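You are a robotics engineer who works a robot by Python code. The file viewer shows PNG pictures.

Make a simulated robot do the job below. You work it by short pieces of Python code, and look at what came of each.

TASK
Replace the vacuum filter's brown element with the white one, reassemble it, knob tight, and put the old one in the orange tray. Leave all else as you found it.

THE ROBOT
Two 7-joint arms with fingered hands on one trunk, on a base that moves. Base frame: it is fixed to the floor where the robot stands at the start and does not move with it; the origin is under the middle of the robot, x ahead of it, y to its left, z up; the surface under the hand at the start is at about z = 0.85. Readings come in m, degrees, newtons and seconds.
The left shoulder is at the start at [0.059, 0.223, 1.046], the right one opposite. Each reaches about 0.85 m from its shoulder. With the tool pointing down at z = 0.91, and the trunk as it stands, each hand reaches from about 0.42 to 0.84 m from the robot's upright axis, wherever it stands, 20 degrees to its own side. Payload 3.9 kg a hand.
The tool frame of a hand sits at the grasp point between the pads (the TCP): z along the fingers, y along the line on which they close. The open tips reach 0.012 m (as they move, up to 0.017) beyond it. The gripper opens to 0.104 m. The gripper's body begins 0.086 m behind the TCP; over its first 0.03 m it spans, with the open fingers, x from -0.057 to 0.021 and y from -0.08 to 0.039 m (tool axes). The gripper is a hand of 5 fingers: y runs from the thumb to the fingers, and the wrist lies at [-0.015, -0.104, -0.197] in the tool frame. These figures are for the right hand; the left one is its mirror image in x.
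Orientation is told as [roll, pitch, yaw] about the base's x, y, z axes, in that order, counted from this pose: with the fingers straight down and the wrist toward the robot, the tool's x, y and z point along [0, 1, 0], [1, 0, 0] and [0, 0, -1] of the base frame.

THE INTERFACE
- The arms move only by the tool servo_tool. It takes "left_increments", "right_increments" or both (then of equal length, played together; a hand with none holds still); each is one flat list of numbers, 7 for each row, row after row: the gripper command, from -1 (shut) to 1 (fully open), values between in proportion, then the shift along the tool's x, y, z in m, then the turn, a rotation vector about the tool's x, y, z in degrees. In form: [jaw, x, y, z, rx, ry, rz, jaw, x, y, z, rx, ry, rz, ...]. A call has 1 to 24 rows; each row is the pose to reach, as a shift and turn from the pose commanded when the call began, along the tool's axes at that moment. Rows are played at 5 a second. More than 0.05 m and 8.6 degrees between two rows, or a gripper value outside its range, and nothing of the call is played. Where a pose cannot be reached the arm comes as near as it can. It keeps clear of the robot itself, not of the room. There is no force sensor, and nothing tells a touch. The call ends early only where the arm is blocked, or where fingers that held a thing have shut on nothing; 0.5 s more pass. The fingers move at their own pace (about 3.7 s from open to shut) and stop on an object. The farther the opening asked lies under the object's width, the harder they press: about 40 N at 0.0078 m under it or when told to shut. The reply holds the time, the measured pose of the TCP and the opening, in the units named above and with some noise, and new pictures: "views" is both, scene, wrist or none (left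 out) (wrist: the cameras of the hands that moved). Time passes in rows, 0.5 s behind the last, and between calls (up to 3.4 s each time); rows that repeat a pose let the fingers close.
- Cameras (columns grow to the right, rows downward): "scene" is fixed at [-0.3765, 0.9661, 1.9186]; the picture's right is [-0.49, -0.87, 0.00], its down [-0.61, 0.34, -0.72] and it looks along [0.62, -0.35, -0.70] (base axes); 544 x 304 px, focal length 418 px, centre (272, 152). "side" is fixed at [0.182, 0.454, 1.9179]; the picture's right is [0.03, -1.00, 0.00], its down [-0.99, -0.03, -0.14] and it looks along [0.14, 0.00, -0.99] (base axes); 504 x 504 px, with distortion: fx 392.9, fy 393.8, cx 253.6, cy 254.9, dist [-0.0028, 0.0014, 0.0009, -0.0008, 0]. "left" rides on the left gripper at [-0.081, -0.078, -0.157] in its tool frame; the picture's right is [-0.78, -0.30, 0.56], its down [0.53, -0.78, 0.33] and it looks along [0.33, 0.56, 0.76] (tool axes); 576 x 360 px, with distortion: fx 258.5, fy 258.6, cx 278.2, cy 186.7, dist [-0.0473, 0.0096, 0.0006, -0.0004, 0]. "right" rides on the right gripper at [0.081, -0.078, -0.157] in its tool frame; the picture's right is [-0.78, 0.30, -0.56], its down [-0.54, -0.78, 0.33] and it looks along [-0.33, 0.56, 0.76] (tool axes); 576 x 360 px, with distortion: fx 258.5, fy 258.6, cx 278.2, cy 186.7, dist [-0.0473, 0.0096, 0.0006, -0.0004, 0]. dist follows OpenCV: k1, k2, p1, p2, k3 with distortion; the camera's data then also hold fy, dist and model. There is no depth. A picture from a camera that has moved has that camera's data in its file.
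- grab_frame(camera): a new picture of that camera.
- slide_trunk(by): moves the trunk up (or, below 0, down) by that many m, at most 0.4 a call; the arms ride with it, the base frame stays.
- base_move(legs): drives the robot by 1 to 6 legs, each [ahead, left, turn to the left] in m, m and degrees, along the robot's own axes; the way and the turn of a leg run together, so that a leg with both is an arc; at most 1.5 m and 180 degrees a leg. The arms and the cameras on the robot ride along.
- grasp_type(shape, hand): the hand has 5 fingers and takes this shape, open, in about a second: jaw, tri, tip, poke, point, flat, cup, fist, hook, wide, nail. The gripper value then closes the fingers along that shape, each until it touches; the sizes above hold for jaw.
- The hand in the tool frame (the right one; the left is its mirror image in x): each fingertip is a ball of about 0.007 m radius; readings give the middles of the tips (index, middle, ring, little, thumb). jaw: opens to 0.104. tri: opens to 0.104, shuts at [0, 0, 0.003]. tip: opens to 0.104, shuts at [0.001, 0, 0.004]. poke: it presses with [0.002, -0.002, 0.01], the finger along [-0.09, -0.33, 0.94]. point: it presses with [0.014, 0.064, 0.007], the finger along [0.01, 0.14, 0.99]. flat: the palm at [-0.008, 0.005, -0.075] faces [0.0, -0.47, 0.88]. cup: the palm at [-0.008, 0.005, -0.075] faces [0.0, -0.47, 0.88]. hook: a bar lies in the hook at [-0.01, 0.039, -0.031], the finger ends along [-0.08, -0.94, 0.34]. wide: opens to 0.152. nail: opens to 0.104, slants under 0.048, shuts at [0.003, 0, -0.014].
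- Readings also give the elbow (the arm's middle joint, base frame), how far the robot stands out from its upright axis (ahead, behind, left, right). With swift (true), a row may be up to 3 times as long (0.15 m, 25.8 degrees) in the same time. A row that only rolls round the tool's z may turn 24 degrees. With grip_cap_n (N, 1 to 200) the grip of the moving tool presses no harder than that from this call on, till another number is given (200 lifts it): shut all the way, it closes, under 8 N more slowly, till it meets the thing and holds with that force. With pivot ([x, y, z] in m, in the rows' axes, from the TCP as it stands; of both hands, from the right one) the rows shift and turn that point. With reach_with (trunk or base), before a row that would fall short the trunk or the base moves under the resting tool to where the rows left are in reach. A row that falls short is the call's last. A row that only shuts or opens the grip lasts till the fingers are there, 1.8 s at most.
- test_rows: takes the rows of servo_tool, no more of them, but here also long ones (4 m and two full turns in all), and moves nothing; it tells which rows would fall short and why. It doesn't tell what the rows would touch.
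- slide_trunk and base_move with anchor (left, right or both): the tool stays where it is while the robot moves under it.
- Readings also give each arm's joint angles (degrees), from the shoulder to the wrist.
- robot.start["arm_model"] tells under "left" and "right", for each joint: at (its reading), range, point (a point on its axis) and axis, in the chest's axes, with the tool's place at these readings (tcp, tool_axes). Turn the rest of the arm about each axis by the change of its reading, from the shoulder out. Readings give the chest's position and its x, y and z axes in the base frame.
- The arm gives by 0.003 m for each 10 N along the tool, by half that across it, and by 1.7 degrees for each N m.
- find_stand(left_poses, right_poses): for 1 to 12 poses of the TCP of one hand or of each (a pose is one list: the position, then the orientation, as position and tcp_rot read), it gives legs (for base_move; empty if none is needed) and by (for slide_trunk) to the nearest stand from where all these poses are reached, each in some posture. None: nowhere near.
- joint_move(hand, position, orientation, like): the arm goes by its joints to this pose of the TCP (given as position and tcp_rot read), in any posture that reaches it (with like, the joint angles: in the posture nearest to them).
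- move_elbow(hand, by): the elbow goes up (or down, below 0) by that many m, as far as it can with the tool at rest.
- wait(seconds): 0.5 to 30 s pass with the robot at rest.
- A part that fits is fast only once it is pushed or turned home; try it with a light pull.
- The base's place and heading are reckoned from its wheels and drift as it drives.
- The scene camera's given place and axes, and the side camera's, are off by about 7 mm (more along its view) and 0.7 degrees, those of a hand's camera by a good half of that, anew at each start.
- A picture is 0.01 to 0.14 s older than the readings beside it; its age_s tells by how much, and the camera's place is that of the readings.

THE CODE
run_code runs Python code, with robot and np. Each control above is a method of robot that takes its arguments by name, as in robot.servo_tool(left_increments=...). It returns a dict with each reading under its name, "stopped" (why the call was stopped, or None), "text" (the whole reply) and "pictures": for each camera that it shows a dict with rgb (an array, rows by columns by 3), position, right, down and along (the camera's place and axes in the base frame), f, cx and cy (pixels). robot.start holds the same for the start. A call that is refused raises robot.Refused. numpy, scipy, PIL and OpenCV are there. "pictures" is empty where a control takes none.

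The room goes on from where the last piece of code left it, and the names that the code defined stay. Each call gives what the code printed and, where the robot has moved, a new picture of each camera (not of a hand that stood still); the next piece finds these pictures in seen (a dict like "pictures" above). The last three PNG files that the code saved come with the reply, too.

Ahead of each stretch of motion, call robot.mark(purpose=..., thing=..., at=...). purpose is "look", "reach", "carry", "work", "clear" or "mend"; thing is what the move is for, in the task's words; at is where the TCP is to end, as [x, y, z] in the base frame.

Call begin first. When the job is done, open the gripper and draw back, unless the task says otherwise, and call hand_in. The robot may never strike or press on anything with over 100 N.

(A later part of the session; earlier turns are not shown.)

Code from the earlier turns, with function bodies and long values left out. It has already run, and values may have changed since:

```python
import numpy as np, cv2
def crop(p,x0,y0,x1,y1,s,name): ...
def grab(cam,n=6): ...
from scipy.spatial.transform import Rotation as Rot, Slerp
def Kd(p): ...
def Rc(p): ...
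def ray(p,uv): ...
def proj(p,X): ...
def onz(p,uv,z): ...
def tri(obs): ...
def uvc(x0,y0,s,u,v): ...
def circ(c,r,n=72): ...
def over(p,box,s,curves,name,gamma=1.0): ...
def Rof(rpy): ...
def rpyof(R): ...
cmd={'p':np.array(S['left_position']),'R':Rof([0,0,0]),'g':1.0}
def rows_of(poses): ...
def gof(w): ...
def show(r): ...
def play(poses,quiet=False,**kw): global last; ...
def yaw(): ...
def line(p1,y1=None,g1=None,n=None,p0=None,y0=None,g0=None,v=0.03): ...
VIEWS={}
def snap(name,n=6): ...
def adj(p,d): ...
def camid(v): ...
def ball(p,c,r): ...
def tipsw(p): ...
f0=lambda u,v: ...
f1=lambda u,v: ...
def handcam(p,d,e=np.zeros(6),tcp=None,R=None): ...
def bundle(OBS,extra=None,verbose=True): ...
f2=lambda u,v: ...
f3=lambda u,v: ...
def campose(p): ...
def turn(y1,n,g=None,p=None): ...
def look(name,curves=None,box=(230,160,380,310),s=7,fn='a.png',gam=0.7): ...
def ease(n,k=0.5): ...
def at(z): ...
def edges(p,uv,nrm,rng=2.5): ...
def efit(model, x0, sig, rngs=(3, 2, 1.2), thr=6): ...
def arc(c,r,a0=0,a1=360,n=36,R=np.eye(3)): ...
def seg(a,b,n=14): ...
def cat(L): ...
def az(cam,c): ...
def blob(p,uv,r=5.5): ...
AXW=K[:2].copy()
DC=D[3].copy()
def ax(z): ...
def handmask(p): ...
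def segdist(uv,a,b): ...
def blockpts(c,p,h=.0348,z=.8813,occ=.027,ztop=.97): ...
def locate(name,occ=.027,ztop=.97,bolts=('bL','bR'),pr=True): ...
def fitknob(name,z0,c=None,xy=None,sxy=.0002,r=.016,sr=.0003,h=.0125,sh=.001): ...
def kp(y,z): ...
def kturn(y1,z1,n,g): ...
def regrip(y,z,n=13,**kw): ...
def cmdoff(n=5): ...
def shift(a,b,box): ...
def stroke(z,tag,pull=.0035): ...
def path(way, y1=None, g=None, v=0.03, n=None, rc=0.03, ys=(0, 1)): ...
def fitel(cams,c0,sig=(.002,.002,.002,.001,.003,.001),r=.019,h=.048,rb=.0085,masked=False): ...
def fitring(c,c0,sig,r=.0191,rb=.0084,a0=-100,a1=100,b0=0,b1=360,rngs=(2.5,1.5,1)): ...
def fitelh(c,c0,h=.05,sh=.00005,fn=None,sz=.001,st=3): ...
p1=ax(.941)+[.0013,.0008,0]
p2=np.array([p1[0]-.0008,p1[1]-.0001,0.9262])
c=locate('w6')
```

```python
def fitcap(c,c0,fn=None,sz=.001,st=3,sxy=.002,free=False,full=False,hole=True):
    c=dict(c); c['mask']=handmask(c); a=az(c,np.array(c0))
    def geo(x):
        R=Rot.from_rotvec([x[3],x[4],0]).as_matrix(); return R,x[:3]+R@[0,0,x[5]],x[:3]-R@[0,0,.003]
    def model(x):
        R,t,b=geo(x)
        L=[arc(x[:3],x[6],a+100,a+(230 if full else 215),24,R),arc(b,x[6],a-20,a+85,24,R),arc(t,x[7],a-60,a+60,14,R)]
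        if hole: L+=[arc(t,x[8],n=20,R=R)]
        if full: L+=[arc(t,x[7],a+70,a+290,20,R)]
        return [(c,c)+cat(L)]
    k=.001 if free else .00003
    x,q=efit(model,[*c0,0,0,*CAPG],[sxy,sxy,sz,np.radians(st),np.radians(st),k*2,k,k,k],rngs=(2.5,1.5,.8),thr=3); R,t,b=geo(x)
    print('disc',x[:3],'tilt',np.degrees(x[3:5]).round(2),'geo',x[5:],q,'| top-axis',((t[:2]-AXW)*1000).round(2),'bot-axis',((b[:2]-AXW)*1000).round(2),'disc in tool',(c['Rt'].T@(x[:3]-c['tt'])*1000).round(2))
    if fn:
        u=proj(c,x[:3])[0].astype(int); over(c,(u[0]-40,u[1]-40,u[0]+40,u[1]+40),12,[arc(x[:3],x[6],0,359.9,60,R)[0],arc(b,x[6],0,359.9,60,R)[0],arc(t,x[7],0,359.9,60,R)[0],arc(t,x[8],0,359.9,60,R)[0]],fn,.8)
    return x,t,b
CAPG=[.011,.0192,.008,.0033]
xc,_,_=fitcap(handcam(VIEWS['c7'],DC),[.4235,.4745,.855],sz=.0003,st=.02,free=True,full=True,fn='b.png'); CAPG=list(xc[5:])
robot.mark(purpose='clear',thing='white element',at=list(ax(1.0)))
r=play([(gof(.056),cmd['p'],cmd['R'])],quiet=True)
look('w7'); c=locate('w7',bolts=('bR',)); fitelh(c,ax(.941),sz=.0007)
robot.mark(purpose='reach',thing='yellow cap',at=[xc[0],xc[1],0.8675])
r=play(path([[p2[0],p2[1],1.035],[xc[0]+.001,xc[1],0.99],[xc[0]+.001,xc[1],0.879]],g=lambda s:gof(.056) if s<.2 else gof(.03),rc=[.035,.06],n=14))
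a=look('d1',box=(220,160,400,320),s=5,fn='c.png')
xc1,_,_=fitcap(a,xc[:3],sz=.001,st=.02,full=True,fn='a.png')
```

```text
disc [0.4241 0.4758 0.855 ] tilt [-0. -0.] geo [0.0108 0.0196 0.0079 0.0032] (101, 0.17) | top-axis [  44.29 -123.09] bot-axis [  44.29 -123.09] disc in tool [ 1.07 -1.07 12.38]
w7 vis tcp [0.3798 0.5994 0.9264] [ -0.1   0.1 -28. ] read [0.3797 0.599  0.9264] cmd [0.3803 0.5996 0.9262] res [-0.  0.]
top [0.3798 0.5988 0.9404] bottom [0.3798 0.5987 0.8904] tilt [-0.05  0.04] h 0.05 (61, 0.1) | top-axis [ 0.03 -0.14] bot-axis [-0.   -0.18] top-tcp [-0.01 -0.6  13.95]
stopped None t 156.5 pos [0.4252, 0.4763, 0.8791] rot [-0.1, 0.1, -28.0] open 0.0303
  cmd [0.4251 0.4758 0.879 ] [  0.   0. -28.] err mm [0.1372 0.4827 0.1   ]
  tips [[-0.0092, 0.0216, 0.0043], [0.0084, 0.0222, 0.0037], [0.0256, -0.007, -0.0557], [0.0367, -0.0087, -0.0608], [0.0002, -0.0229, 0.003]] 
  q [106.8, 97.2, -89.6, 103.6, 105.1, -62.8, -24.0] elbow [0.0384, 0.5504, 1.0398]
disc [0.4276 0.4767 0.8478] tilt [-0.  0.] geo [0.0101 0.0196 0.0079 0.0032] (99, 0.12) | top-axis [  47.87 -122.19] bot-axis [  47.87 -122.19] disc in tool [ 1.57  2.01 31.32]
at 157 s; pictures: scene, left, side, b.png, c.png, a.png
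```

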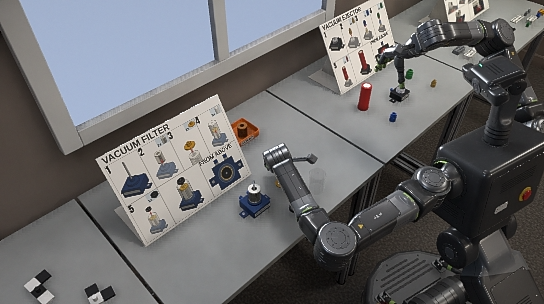

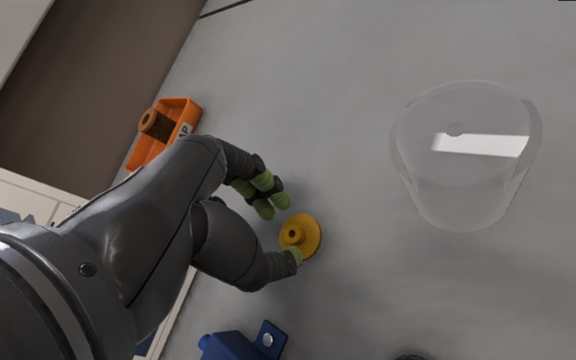

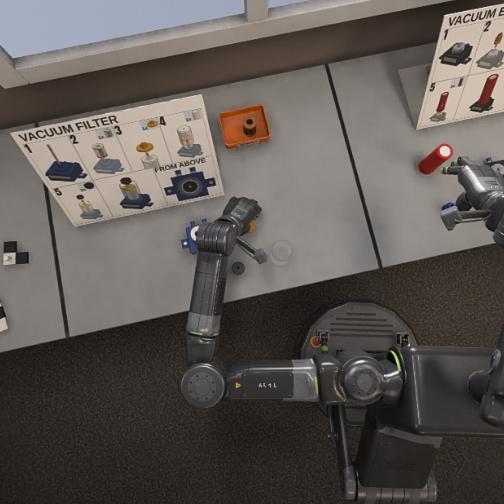

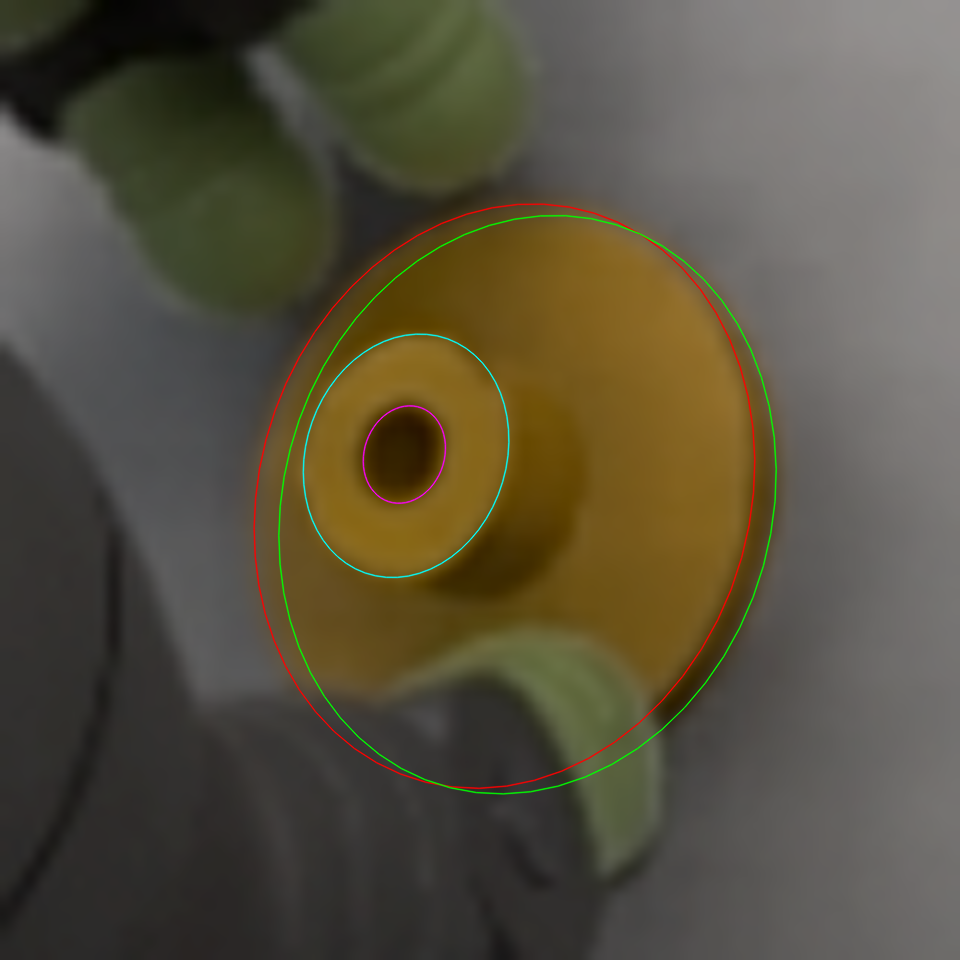

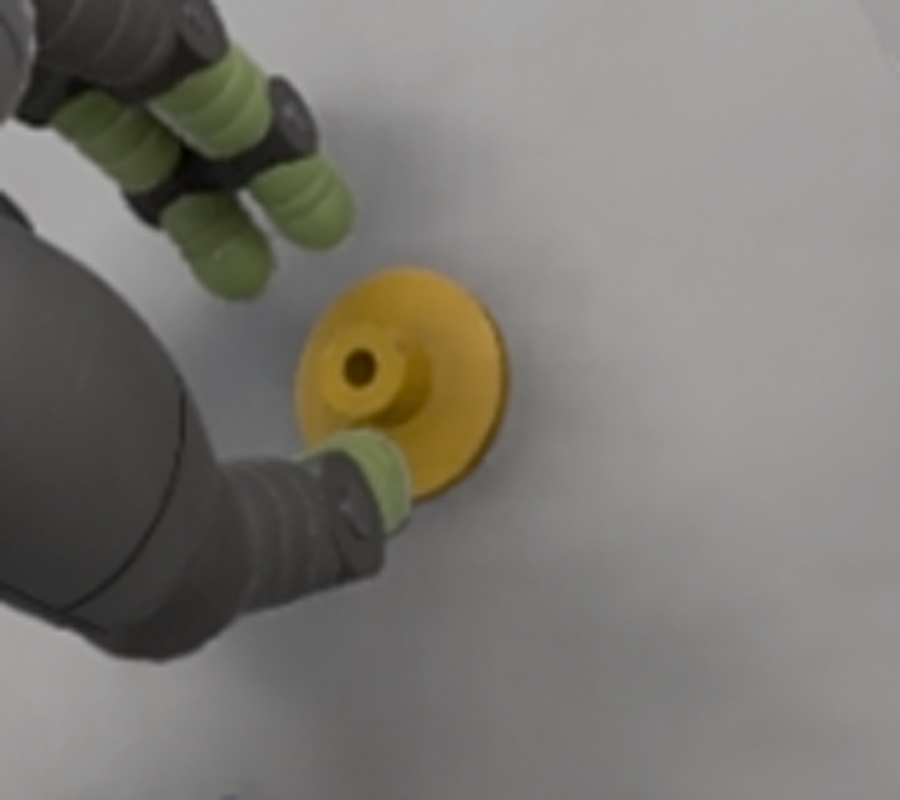

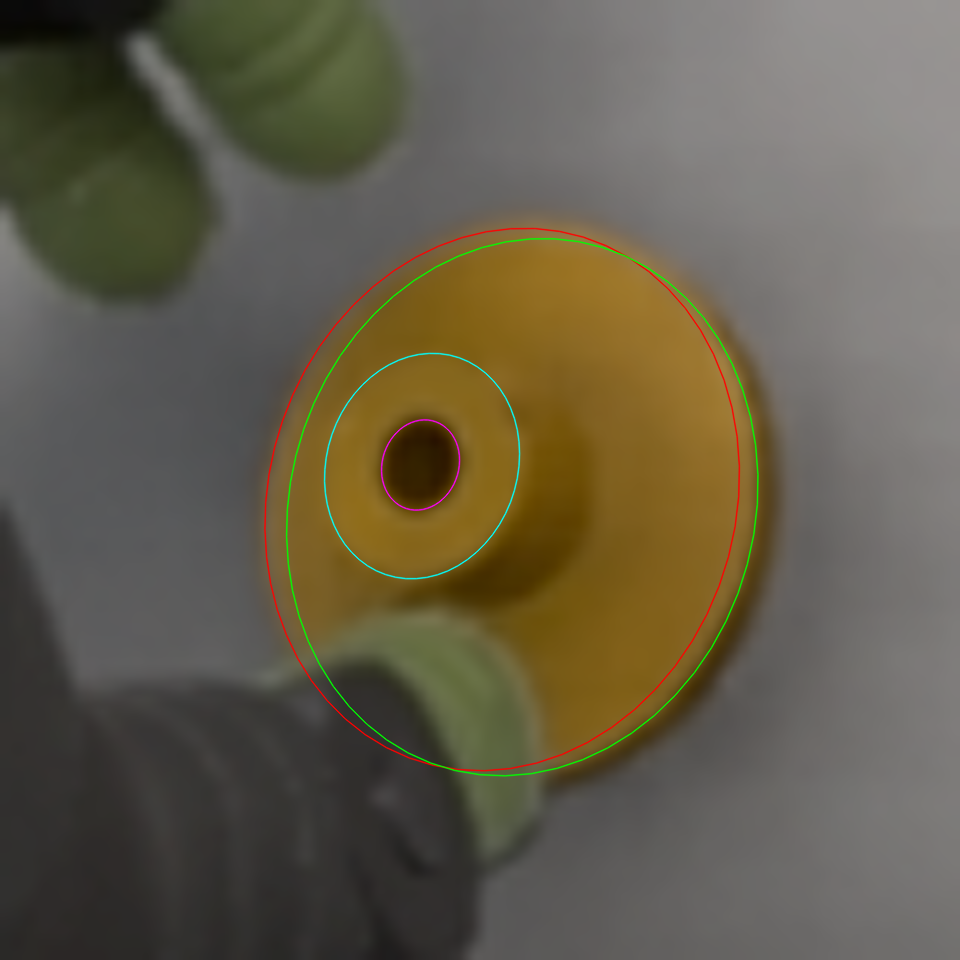

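```python
def fitcap(c,c0,fn=None,sz=.001,st=3,sxy=.002,free=False,full=False,hole=True,near=0.):
    c=dict(c); c['mask']=handmask(c); a=az(c,np.array(c0))
    def geo(x):
        R=Rot.from_rotvec([x[3],x[4],0]).as_matrix(); return R,x[:3]+R@[0,0,x[5]],x[:3]-R@[0,0,.0035]
    def model(x):
        R,t,b=geo(x)
        L=[arc(x[:3],x[6],a+100,a+(250 if full else 240),30,R),arc(x[:3]-R@[0,0,near],x[6],a-20,a+65,24,R),arc(t,x[7],a-60,a+60,14,R)]
        if hole: L+=[arc(t,x[8],n=20,R=R)]
        if full: L+=[arc(t,x[7],a+70,a+290,20,R)]
        return [(c,c)+cat(L)]
    k=.001 if free else .00001
    x,q=efit(model,[*c0,0,0,*CAPG],[sxy,sxy,sz,np.radians(st),np.radians(st),k*2,k,k,k],rngs=(2.1,1.2,.8),thr=3); R,t,b=geo(x)
    print('disc',x[:3],'tilt',np.degrees(x[3:5]).round(2),'geo',x[5:],q,'| top-axis',((t[:2]-AXW)*1000).round(2),'bot-axis',((b[:2]-AXW)*1000).round(2),'disc in tool',(c['Rt'].T@(x[:3]-c['tt'])*1000).round(2))
    if fn:
        u=proj(c,x[:3])[0].astype(int); over(c,(u[0]-40,u[1]-40,u[0]+40,u[1]+40),12,[arc(x[:3],x[6],0,359.9,60,R)[0],arc(b,x[6],0,359.9,60,R)[0],arc(t,x[7],0,359.9,60,R)[0],arc(t,x[8],0,359.9,60,R)[0]],fn,.8)
    return x,t,b
h=onz(a,proj(a,xc1[:3]+[0,0,xc1[5]])[0],.8658); print(h,a['Rt'].T@(h-a['tt']))
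xc1,_,_=fitcap(a,np.r_[h[:2],.855],sz=.00005,st=.01,full=True,free=True,fn='b.png'); CAPG=list(xc1[5:])
want=np.array([0.0002,-0.0012,0])   # cap's place in the tool frame, between the three tips
d=a['Rt'].T@(xc1[:3]-a['tt']); sh=a['Rt']@(d-want)
pd=np.r_[cmd['p'][:2]+sh[:2],0.8676]; print(pd)
r=play(path([pd],n=3,g=gof(.026)))
a=look('d2',box=(220,160,400,320),s=5,fn='c.png')
xc2,_,_=fitcap(a,xc1[:3],sz=.0007,st=.01,full=True,fn='a.png')
```

```text
[0.4227 0.4753 0.8658] [-0.0021 -0.0017  0.0133]
disc [0.4226 0.4753 0.855 ] tilt [ 0. -0.] geo [0.0109 0.0194 0.0077 0.003 ] (105, 0.11) | top-axis [  42.79 -123.62] bot-axis [  42.79 -123.62] disc in tool [-2.08 -1.81 24.11]
[0.4234 0.4741 0.8676]
stopped None t 157.5 pos [0.4225, 0.4739, 0.8671] rot [-0.1, 0.1, -28.0] open 0.0257
  cmd [0.4234 0.4741 0.8676] [  0.   0. -28.] err mm [-0.8923 -0.17   -0.5   ]
  tips [[-0.0092, 0.0204, 0.0038], [0.0085, 0.0202, 0.0038], [0.0256, -0.007, -0.0557], [0.0365, -0.0079, -0.0619], [0.0004, -0.021, 0.0031]] 
  q [105.6, 97.8, -90.6, 104.6, 104.8, -60.6, -24.3] elbow [0.0352, 0.5504, 1.0413]
disc [0.4224 0.4744 0.8551] tilt [-0. -0.] geo [0.0109 0.0194 0.0077 0.003 ] (96, 0.17) | top-axis [  42.63 -124.53] bot-axis [  42.63 -124.53] disc in tool [ 0.4  -0.29 12.04]
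at 157 s; pictures: scene, left, side, b.png, c.png, a.png
```

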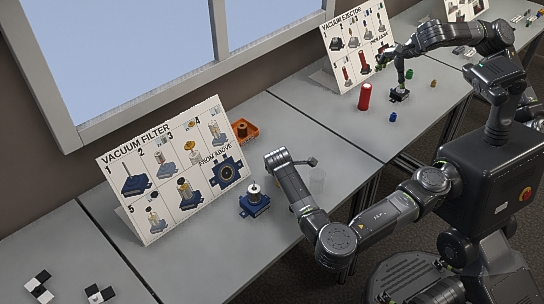

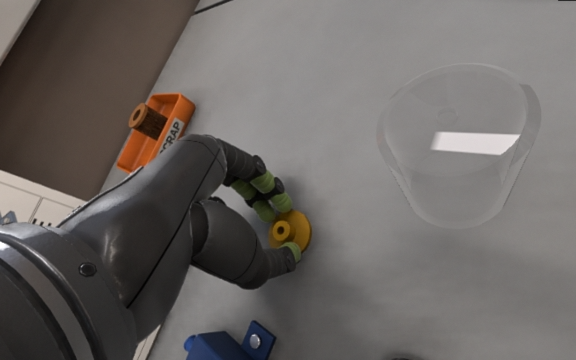

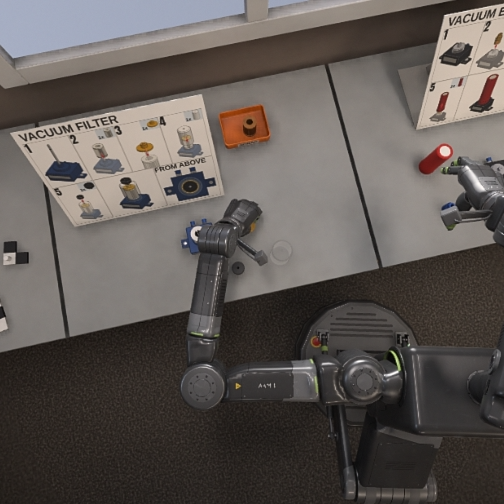

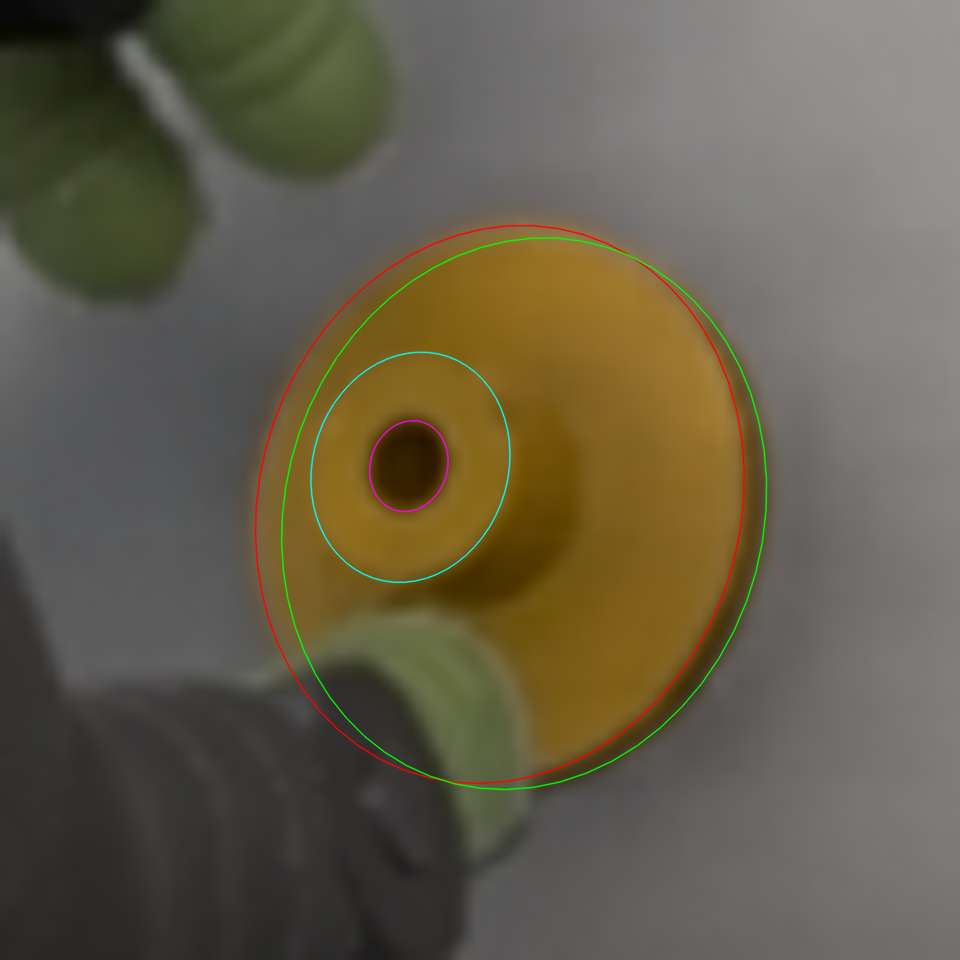

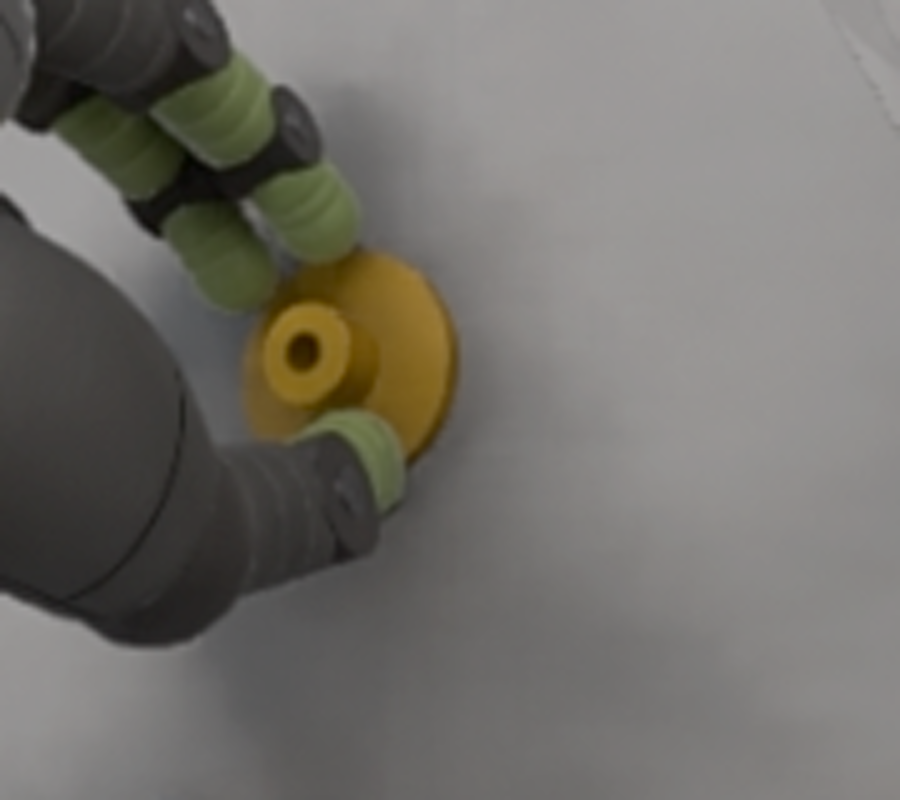

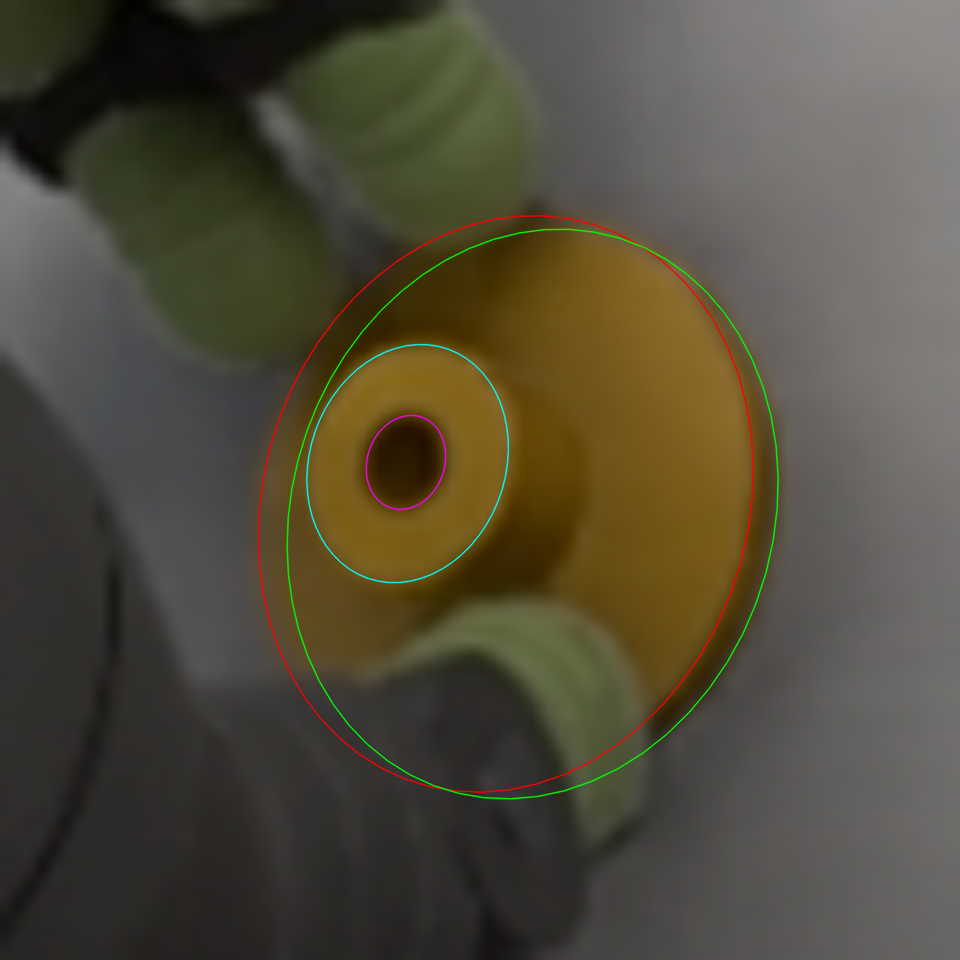

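```python
r=play([(-1,cmd['p'],cmd['R'])],grip_cap_n=9)
a=look('d3',box=(220,160,400,320),s=5,fn='c.png')
xc3,_,_=fitcap(a,xc2[:3],sz=.0005,st=3,fn='b.png')
tp=np.array(r['left_fingertips'])
if 0.006<r['left_opening']<0.015 and max(tp[0,1],tp[1,1])<.0155 and np.abs(np.degrees(xc3[3:5])).max()<5:
    robot.mark(purpose='carry',thing='yellow cap',at=list(ax(.9563)))
    off=xc3[:3]-a['tt']; q=ax(.9965)-np.r_[off[:2],0]
    r=play(path([[pd[0],pd[1],1.0],q+[0,0,.028],q],rc=[.06,.025],n=14))
    a=look('d4',box=(220,160,400,320),s=5,fn='c.png'); c=locate('d4')
    xc4,t,b=fitcap(c,c['tt']+off,sz=.0003,st=3,fn='a.png')
```

```text
stopped None t 159.0 pos [0.4228, 0.4739, 0.8667] rot [-0.1, 0.1, -28.0] open 0.008
  cmd [0.4234 0.4741 0.8676] [  0.   0. -28.] err mm [-0.5923 -0.17   -0.9   ]
  tips [[-0.0094, 0.0109, 0.0039], [0.0097, 0.0139, 0.004], [0.0241, -0.0072, -0.0605], [0.0355, -0.0083, -0.0657], [0.0002, -0.0094, 0.0026]] 
  q [105.5, 97.8, -90.7, 104.6, 104.9, -60.5, -24.3] elbow [0.0352, 0.5504, 1.0413]
disc [0.4218 0.4721 0.8577] tilt [-2.61  2.38] geo [0.0109 0.0194 0.0077 0.003 ] (41, 0.1) | top-axis [  42.43 -126.34] bot-axis [  41.83 -126.99] disc in tool [-2.08 -0.06  8.96]
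stopped None t 162.3 pos [0.3801, 0.602, 0.9972] rot [-0.1, 0.1, -28.0] open 0.0086
  cmd [0.3808 0.6007 0.9965] [  0.   0. -28.] err mm [-0.7205  1.2692  0.7   ]
  tips [[-0.0094, 0.0109, 0.0039], [0.0085, 0.0119, 0.0025], [0.0257, -0.0039, -0.066], [0.037, -0.0051, -0.0716], [0.0002, -0.0094, 0.0026]] 
  q [111.5, 94.2, -70.3, 76.6, 107.7, -92.9, -40.2] elbow [0.0525, 0.5508, 1.0495]
d4 vis tcp [0.3804 0.6013 0.9972] [ -0.13   0.07 -27.93] read [0.3801 0.602  0.9972] cmd [0.3808 0.6007 0.9965] res [ 0.4  0.1 -0.4 -0.2]
disc [0.3802 0.5995 0.9882] tilt [-4.11 -0.99] geo [0.0109 0.0194 0.0077 0.003 ] (34, 0.21) | top-axis [0.26 1.32] bot-axis [0.51 0.29] disc in tool [-1.66  0.73  8.97]
at 162 s; pictures: scene, left, side, b.png, c.png, a.png
```

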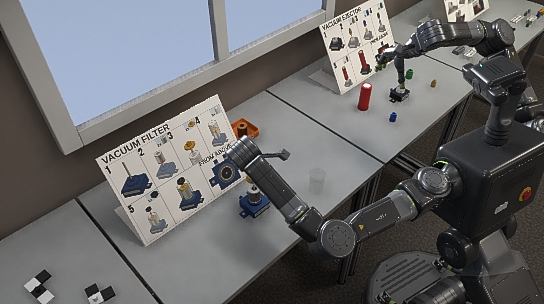

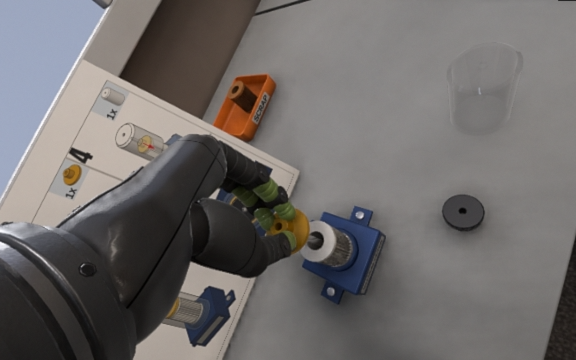

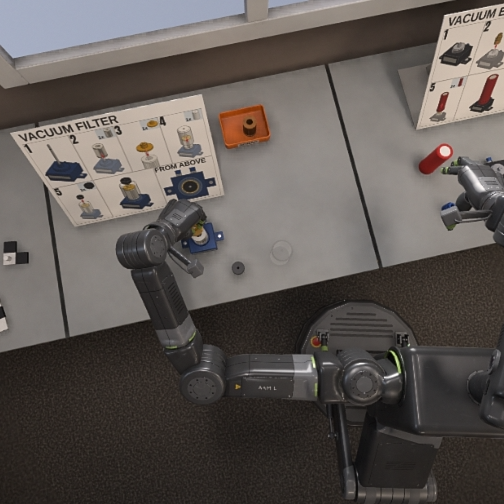

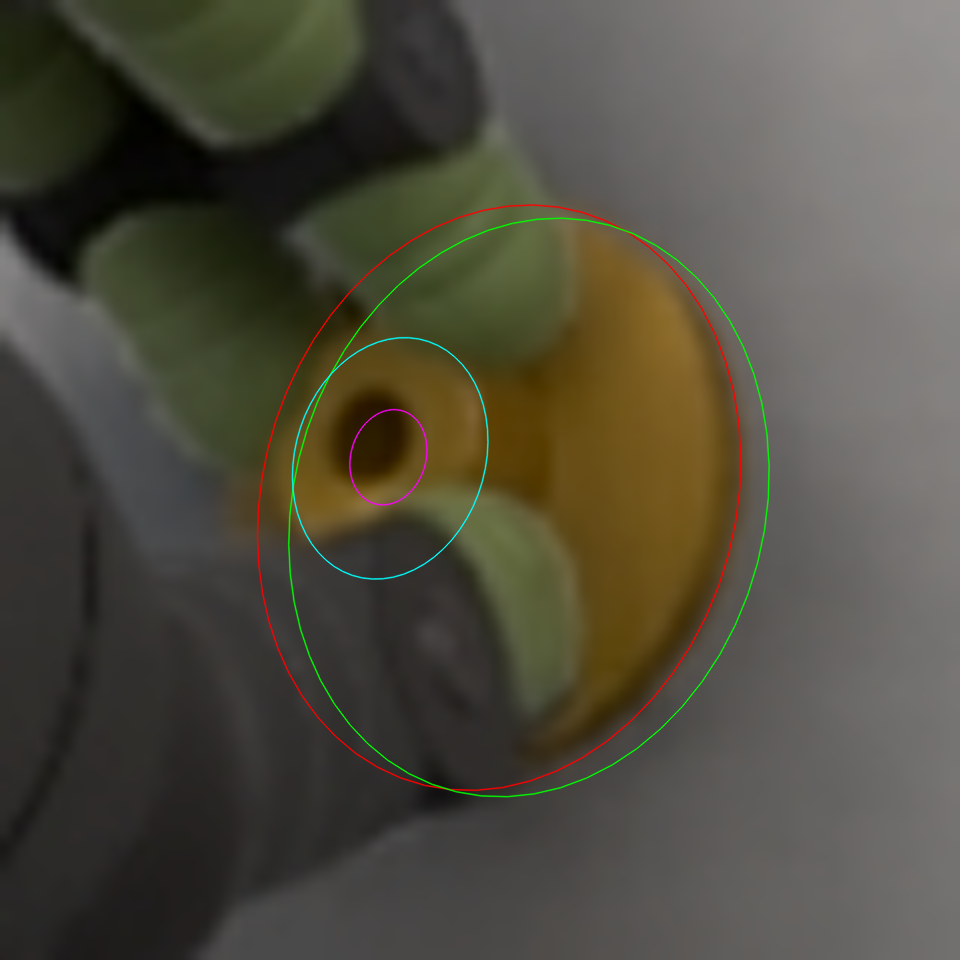

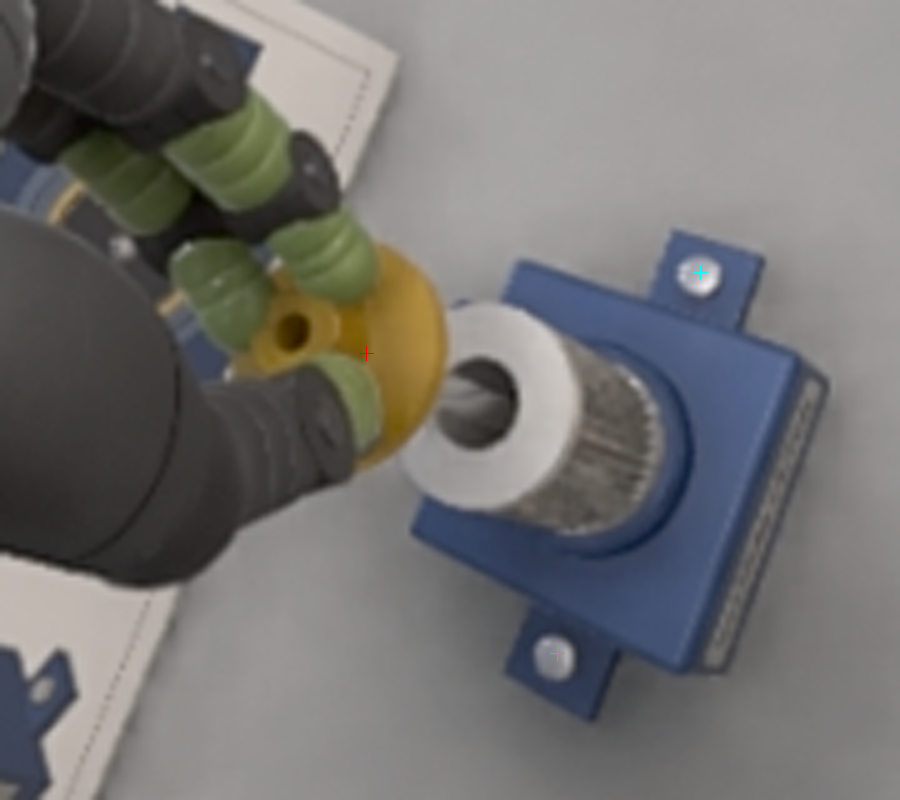

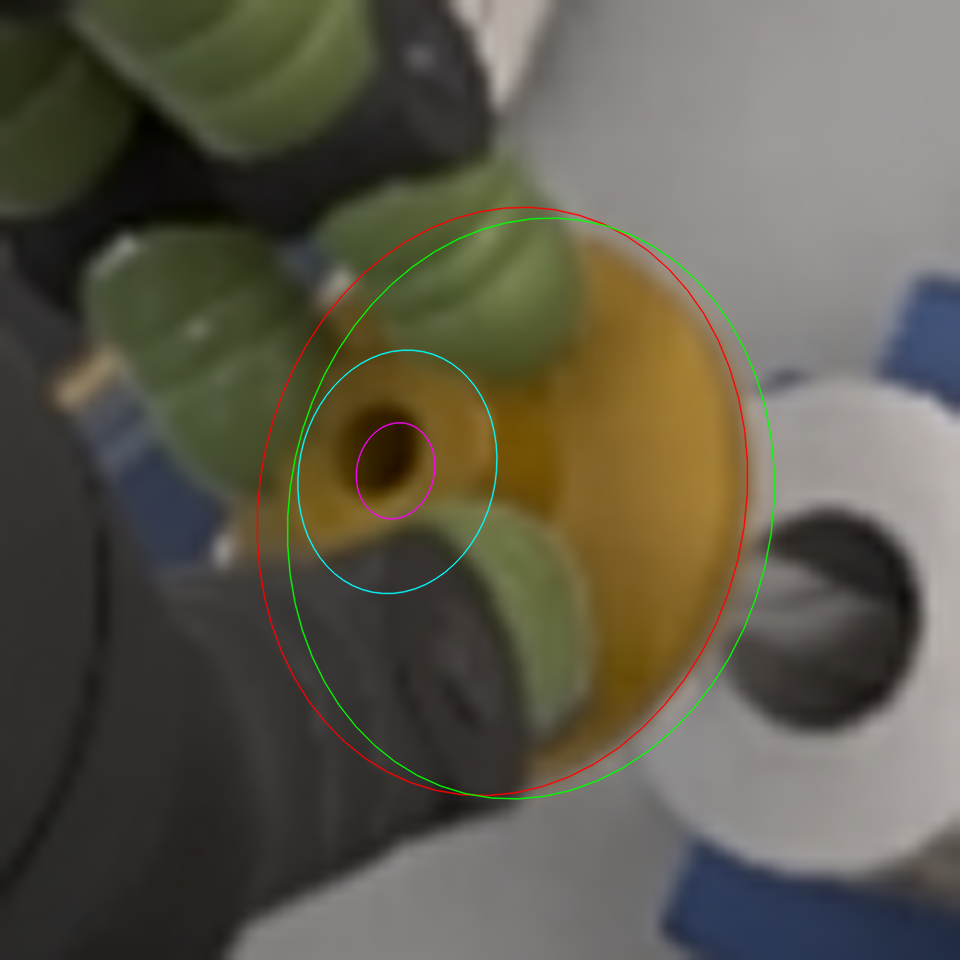

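```python
def darkblob(p,uv,r=5):
    g=p['rgb'][...,0].astype(float); uv=np.array(uv,float); yy,xx=np.mgrid[:360,:576]
    for _ in range(6):
        m=(xx-uv[0])**2+(yy-uv[1])**2<r*r; lo,hi=np.percentile(g[m],[5,95]); w=np.clip(((lo*.35+hi*.65)-g)/((hi-lo)*.3),0,1)*m
        uv=np.array([(w*xx).sum(),(w*yy).sum()])/w.sum()
    return uv
def fitcap2(c,c0,fn=None,sz=.0003,st=3,near=0.):
    c=dict(c); a=az(c,np.array(c0))
    def geo(x):
        R=Rot.from_rotvec([x[3],x[4],0]).as_matrix(); return R,x[:3]+R@[0,0,CAPG[0]],x[:3]-R@[0,0,.0035]
    def model(x):
        R,t,b=geo(x)
        return [(c,c)+cat([arc(x[:3]-R@[0,0,near],CAPG[1],a-25,a+65,24,R),arc(x[:3],CAPG[1],a+203,a+211,5,R),arc(t,CAPG[3],n=24,R=R),arc(t,CAPG[2],a+5,a+45,8,R),arc(x[:3],.008,a+10,a+45,8,R)])]
    x,q=efit(model,[*c0,0,0],[.002,.002,sz,np.radians(st),np.radians(st)],rngs=(1.5,1.,.8),thr=3); R,t,b=geo(x)
    print('disc',x[:3],'tilt',np.degrees(x[3:5]).round(2),q,'| top-axis',((t[:2]-AXW)*1000).round(2),'bot-axis',((b[:2]-AXW)*1000).round(2),'disc in tool',(c['Rt'].T@(x[:3]-c['tt'])*1000).round(2))
    if fn: over(c,(245,188,330,270),12,[arc(x[:3],CAPG[1],0,359.9,60,R)[0],arc(b,CAPG[1],0,359.9,60,R)[0],arc(t,CAPG[2],0,359.9,60,R)[0],arc(t,CAPG[3],0,359.9,60,R)[0],arc(x[:3],.008,0,359.9,60,R)[0]],fn,.8)
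    return x,t,b
a3=handcam(VIEWS['d3'],DC); u=darkblob(a3,(278,226)); h=onz(a3,u,a3['tt'][2]-.0011); print(u,h)
fitcap2(a3,h-[0,0,.0109],'b.png')
c=VIEWS['d4']['cam']; u=darkblob(c,(278,226)); h=onz(c,u,c['tt'][2]-.0011); print(u,h)
x,t,b=fitcap2(c,h-[0,0,.0109],'a.png',near=.0035)
c5=VIEWS['c5']['cam']; u=darkblob(c5,(280,230)); h=onz(c5,u,c5['tt'][2]-.0011); print(u,h)
fitcap2(c5,h-[0,0,.0109],near=.0035)
c=VIEWS['w5']['cam']; over(c,(242,205,282,240),24,[circ(ax(.975),.003),circ(ax(.975),.002),circ(ax(.96),.003)],'c.png',.8)
```

```text
[278.4078 225.7084] [0.4264 0.4728 0.8656]
disc [0.4265 0.4728 0.8549] tilt [-0.55 -2.27] (69, 0.18) | top-axis [  46.29 -126.01] bot-axis [  46.86 -126.14] disc in tool [ 0.78  3.8  11.82]
[278.1039 225.7775] [0.3842 0.6004 0.9961]
disc [0.3823 0.6005 0.9884] tilt [ 2.98 -2.5 ] (66, 0.1) | top-axis [2.05 1.03] bot-axis [2.68 1.77] disc in tool [0.25 2.07 8.83]
[279.6598 229.968 ] [0.3797 0.6015 1.0069]
disc [0.3766 0.6015 0.9994] tilt [3.48 2.56] (61, 0.1) | top-axis [-2.66  1.92] bot-axis [-3.3   2.79] disc in tool [-0.57 -2.79  8.57]
at 162 s; pictures: b.png, a.png, c.png
```

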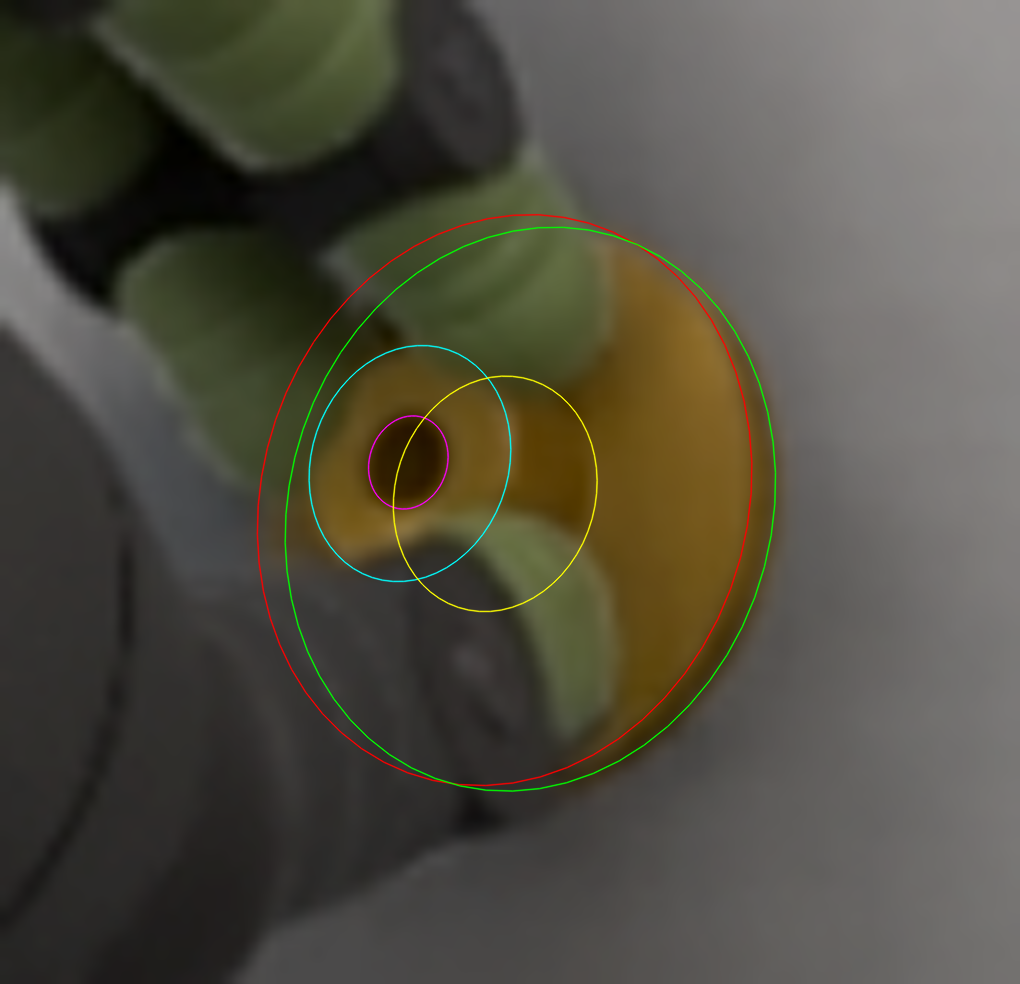

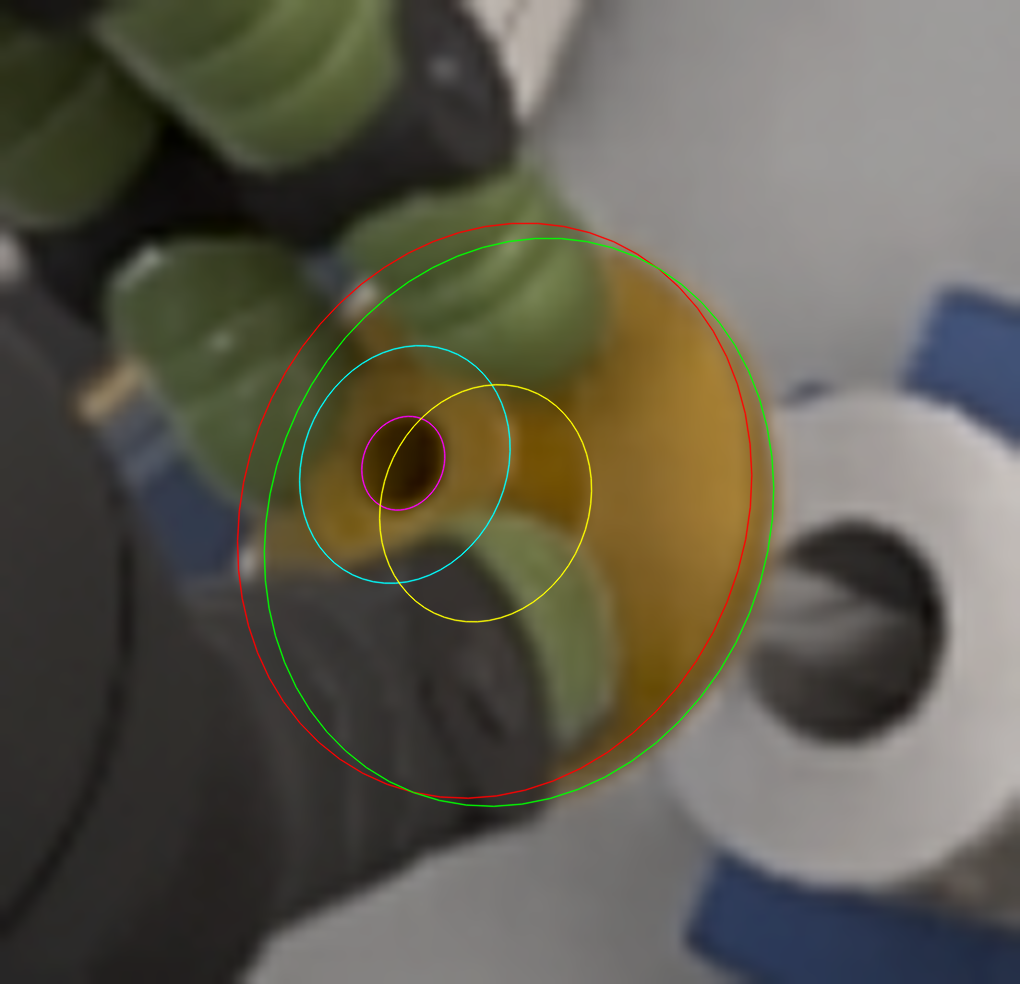

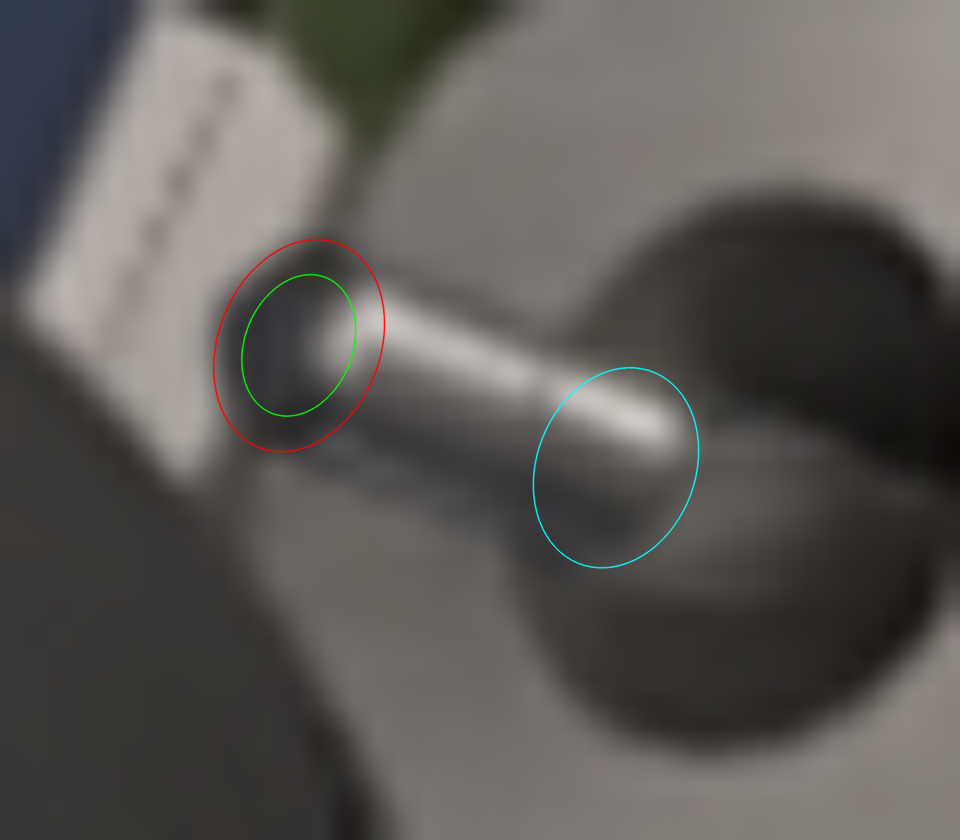

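```python
def caphole(name):
    a=look(name,box=(235,180,355,290),s=9); c=locate(name); u=darkblob(c,(278,226)); h=onz(c,u,c['tt'][2]-.0007); print('hole px',u,'off axis mm',(h[:2]-AXW)*1000); return h
q=np.r_[cmd['p'][:2]+[-.004,-.0013],.993]
r=play([(-1,q+[0,0,.002],cmd['R']),(-1,q,cmd['R'])])
h=caphole('d5')
```

```text
stopped None t 162.9 pos [0.3775, 0.6002, 0.9929] rot [0.0, 0.2, -27.9] open 0.0078
  cmd [0.3768 0.5994 0.993 ] [  0.   0. -28.] err mm [ 0.6795  0.7692 -0.1   ]
  tips [[-0.0092, 0.0107, 0.0041], [0.0085, 0.0119, 0.0025], [0.0257, -0.0039, -0.066], [0.037, -0.0051, -0.0716], [0.0002, -0.0094, 0.0026]] 
  q [111.2, 95.1, -70.6, 77.8, 108.1, -92.3, -40.0] elbow [0.0492, 0.5523, 1.0479]
d5 vis tcp [0.3776 0.5996 0.9949] [ -0.03   0.17 -27.84] read [0.3775 0.6002 0.9929] cmd [0.3768 0.5994 0.993 ] res [ 0.1  0.6 -0.2 -0.8]
hole px [278.389  226.5214] off axis mm [0.7568 0.0493]
at 163 s; pictures: scene, left, side, a.png
```

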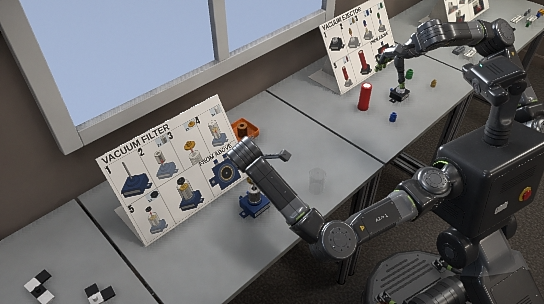

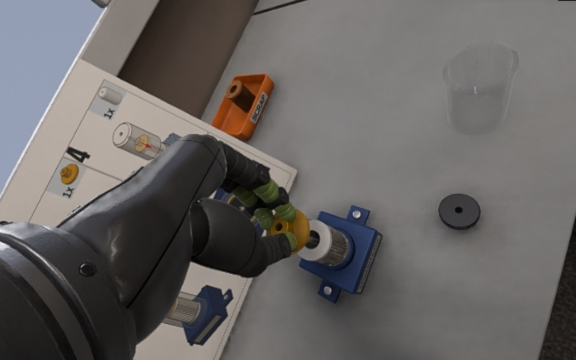

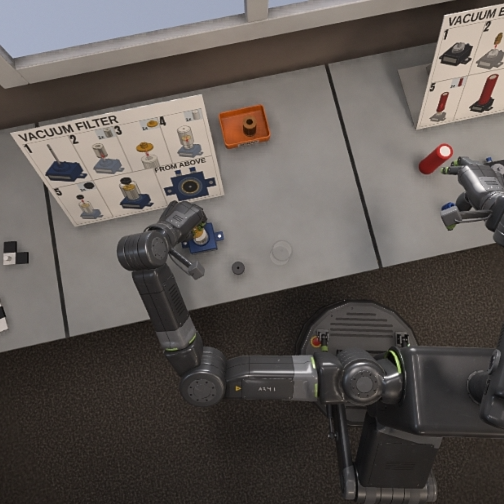

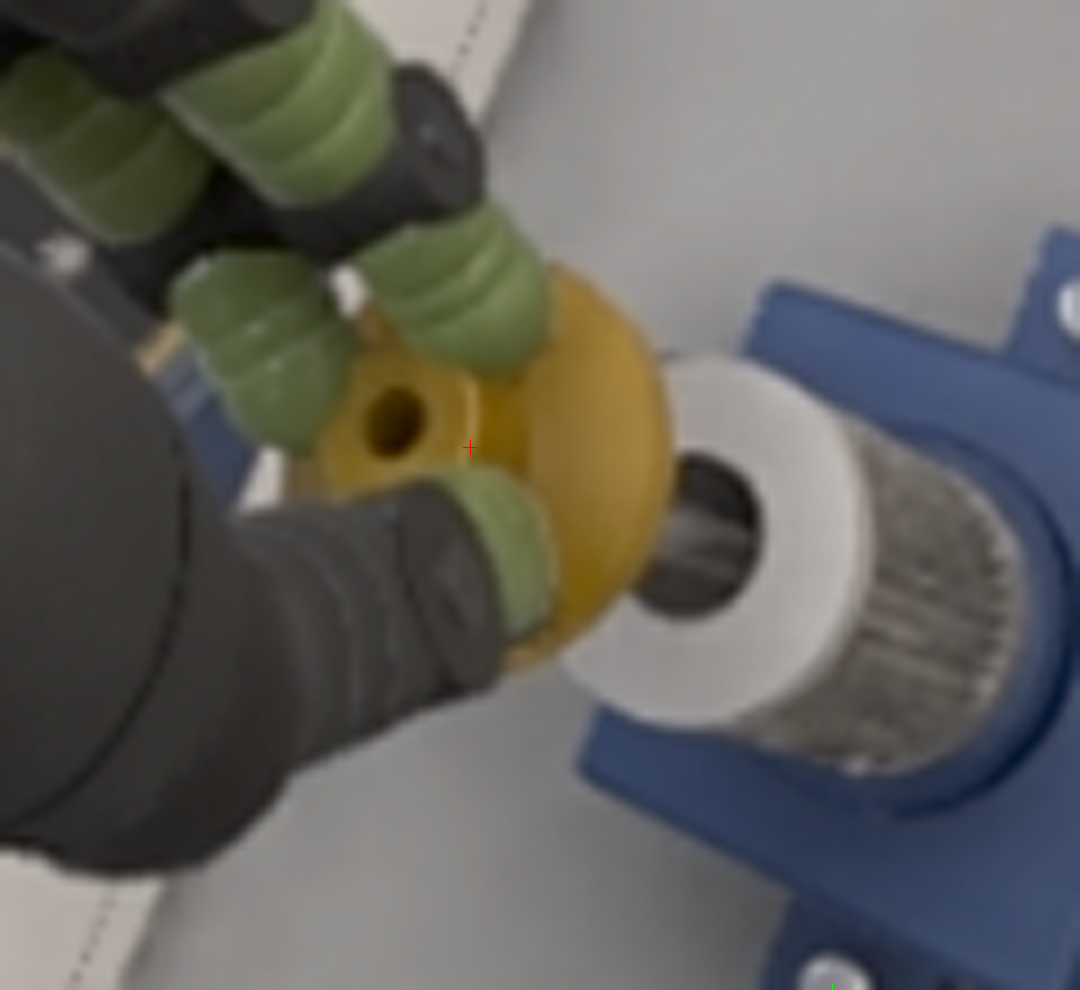

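```python
q=q+[-.0003,0,0]
r=play([(-1,np.r_[q[:2],z],cmd['R']) for z in (.991,.989,.987)])
h=caphole('d6')
```

```text
stopped None t 164.2 pos [0.3766, 0.6002, 0.9862] rot [-0.1, 0.0, -28.0] open 0.008
  cmd [0.3765 0.5994 0.987 ] [  0.   0. -28.] err mm [ 0.0795  0.7692 -0.8   ]
  tips [[-0.0092, 0.0107, 0.0041], [0.0085, 0.0119, 0.0025], [0.0257, -0.0039, -0.066], [0.037, -0.0051, -0.0716], [0.0002, -0.0094, 0.0026]] 
  q [110.5, 96.0, -71.4, 78.6, 108.8, -90.9, -40.5] elbow [0.0445, 0.5531, 1.0471]
d6 vis tcp [0.3764 0.5994 0.9867] [ -0.14  -0.03 -27.92] read [0.3766 0.6002 0.9862] cmd [0.3765 0.5994 0.987 ] res [ 0.4  0.3 -0.4 -0.4]
hole px [278.3859 226.4187] off axis mm [-0.4398 -0.2478]
at 164 s; pictures: scene, left, side, a.png
```

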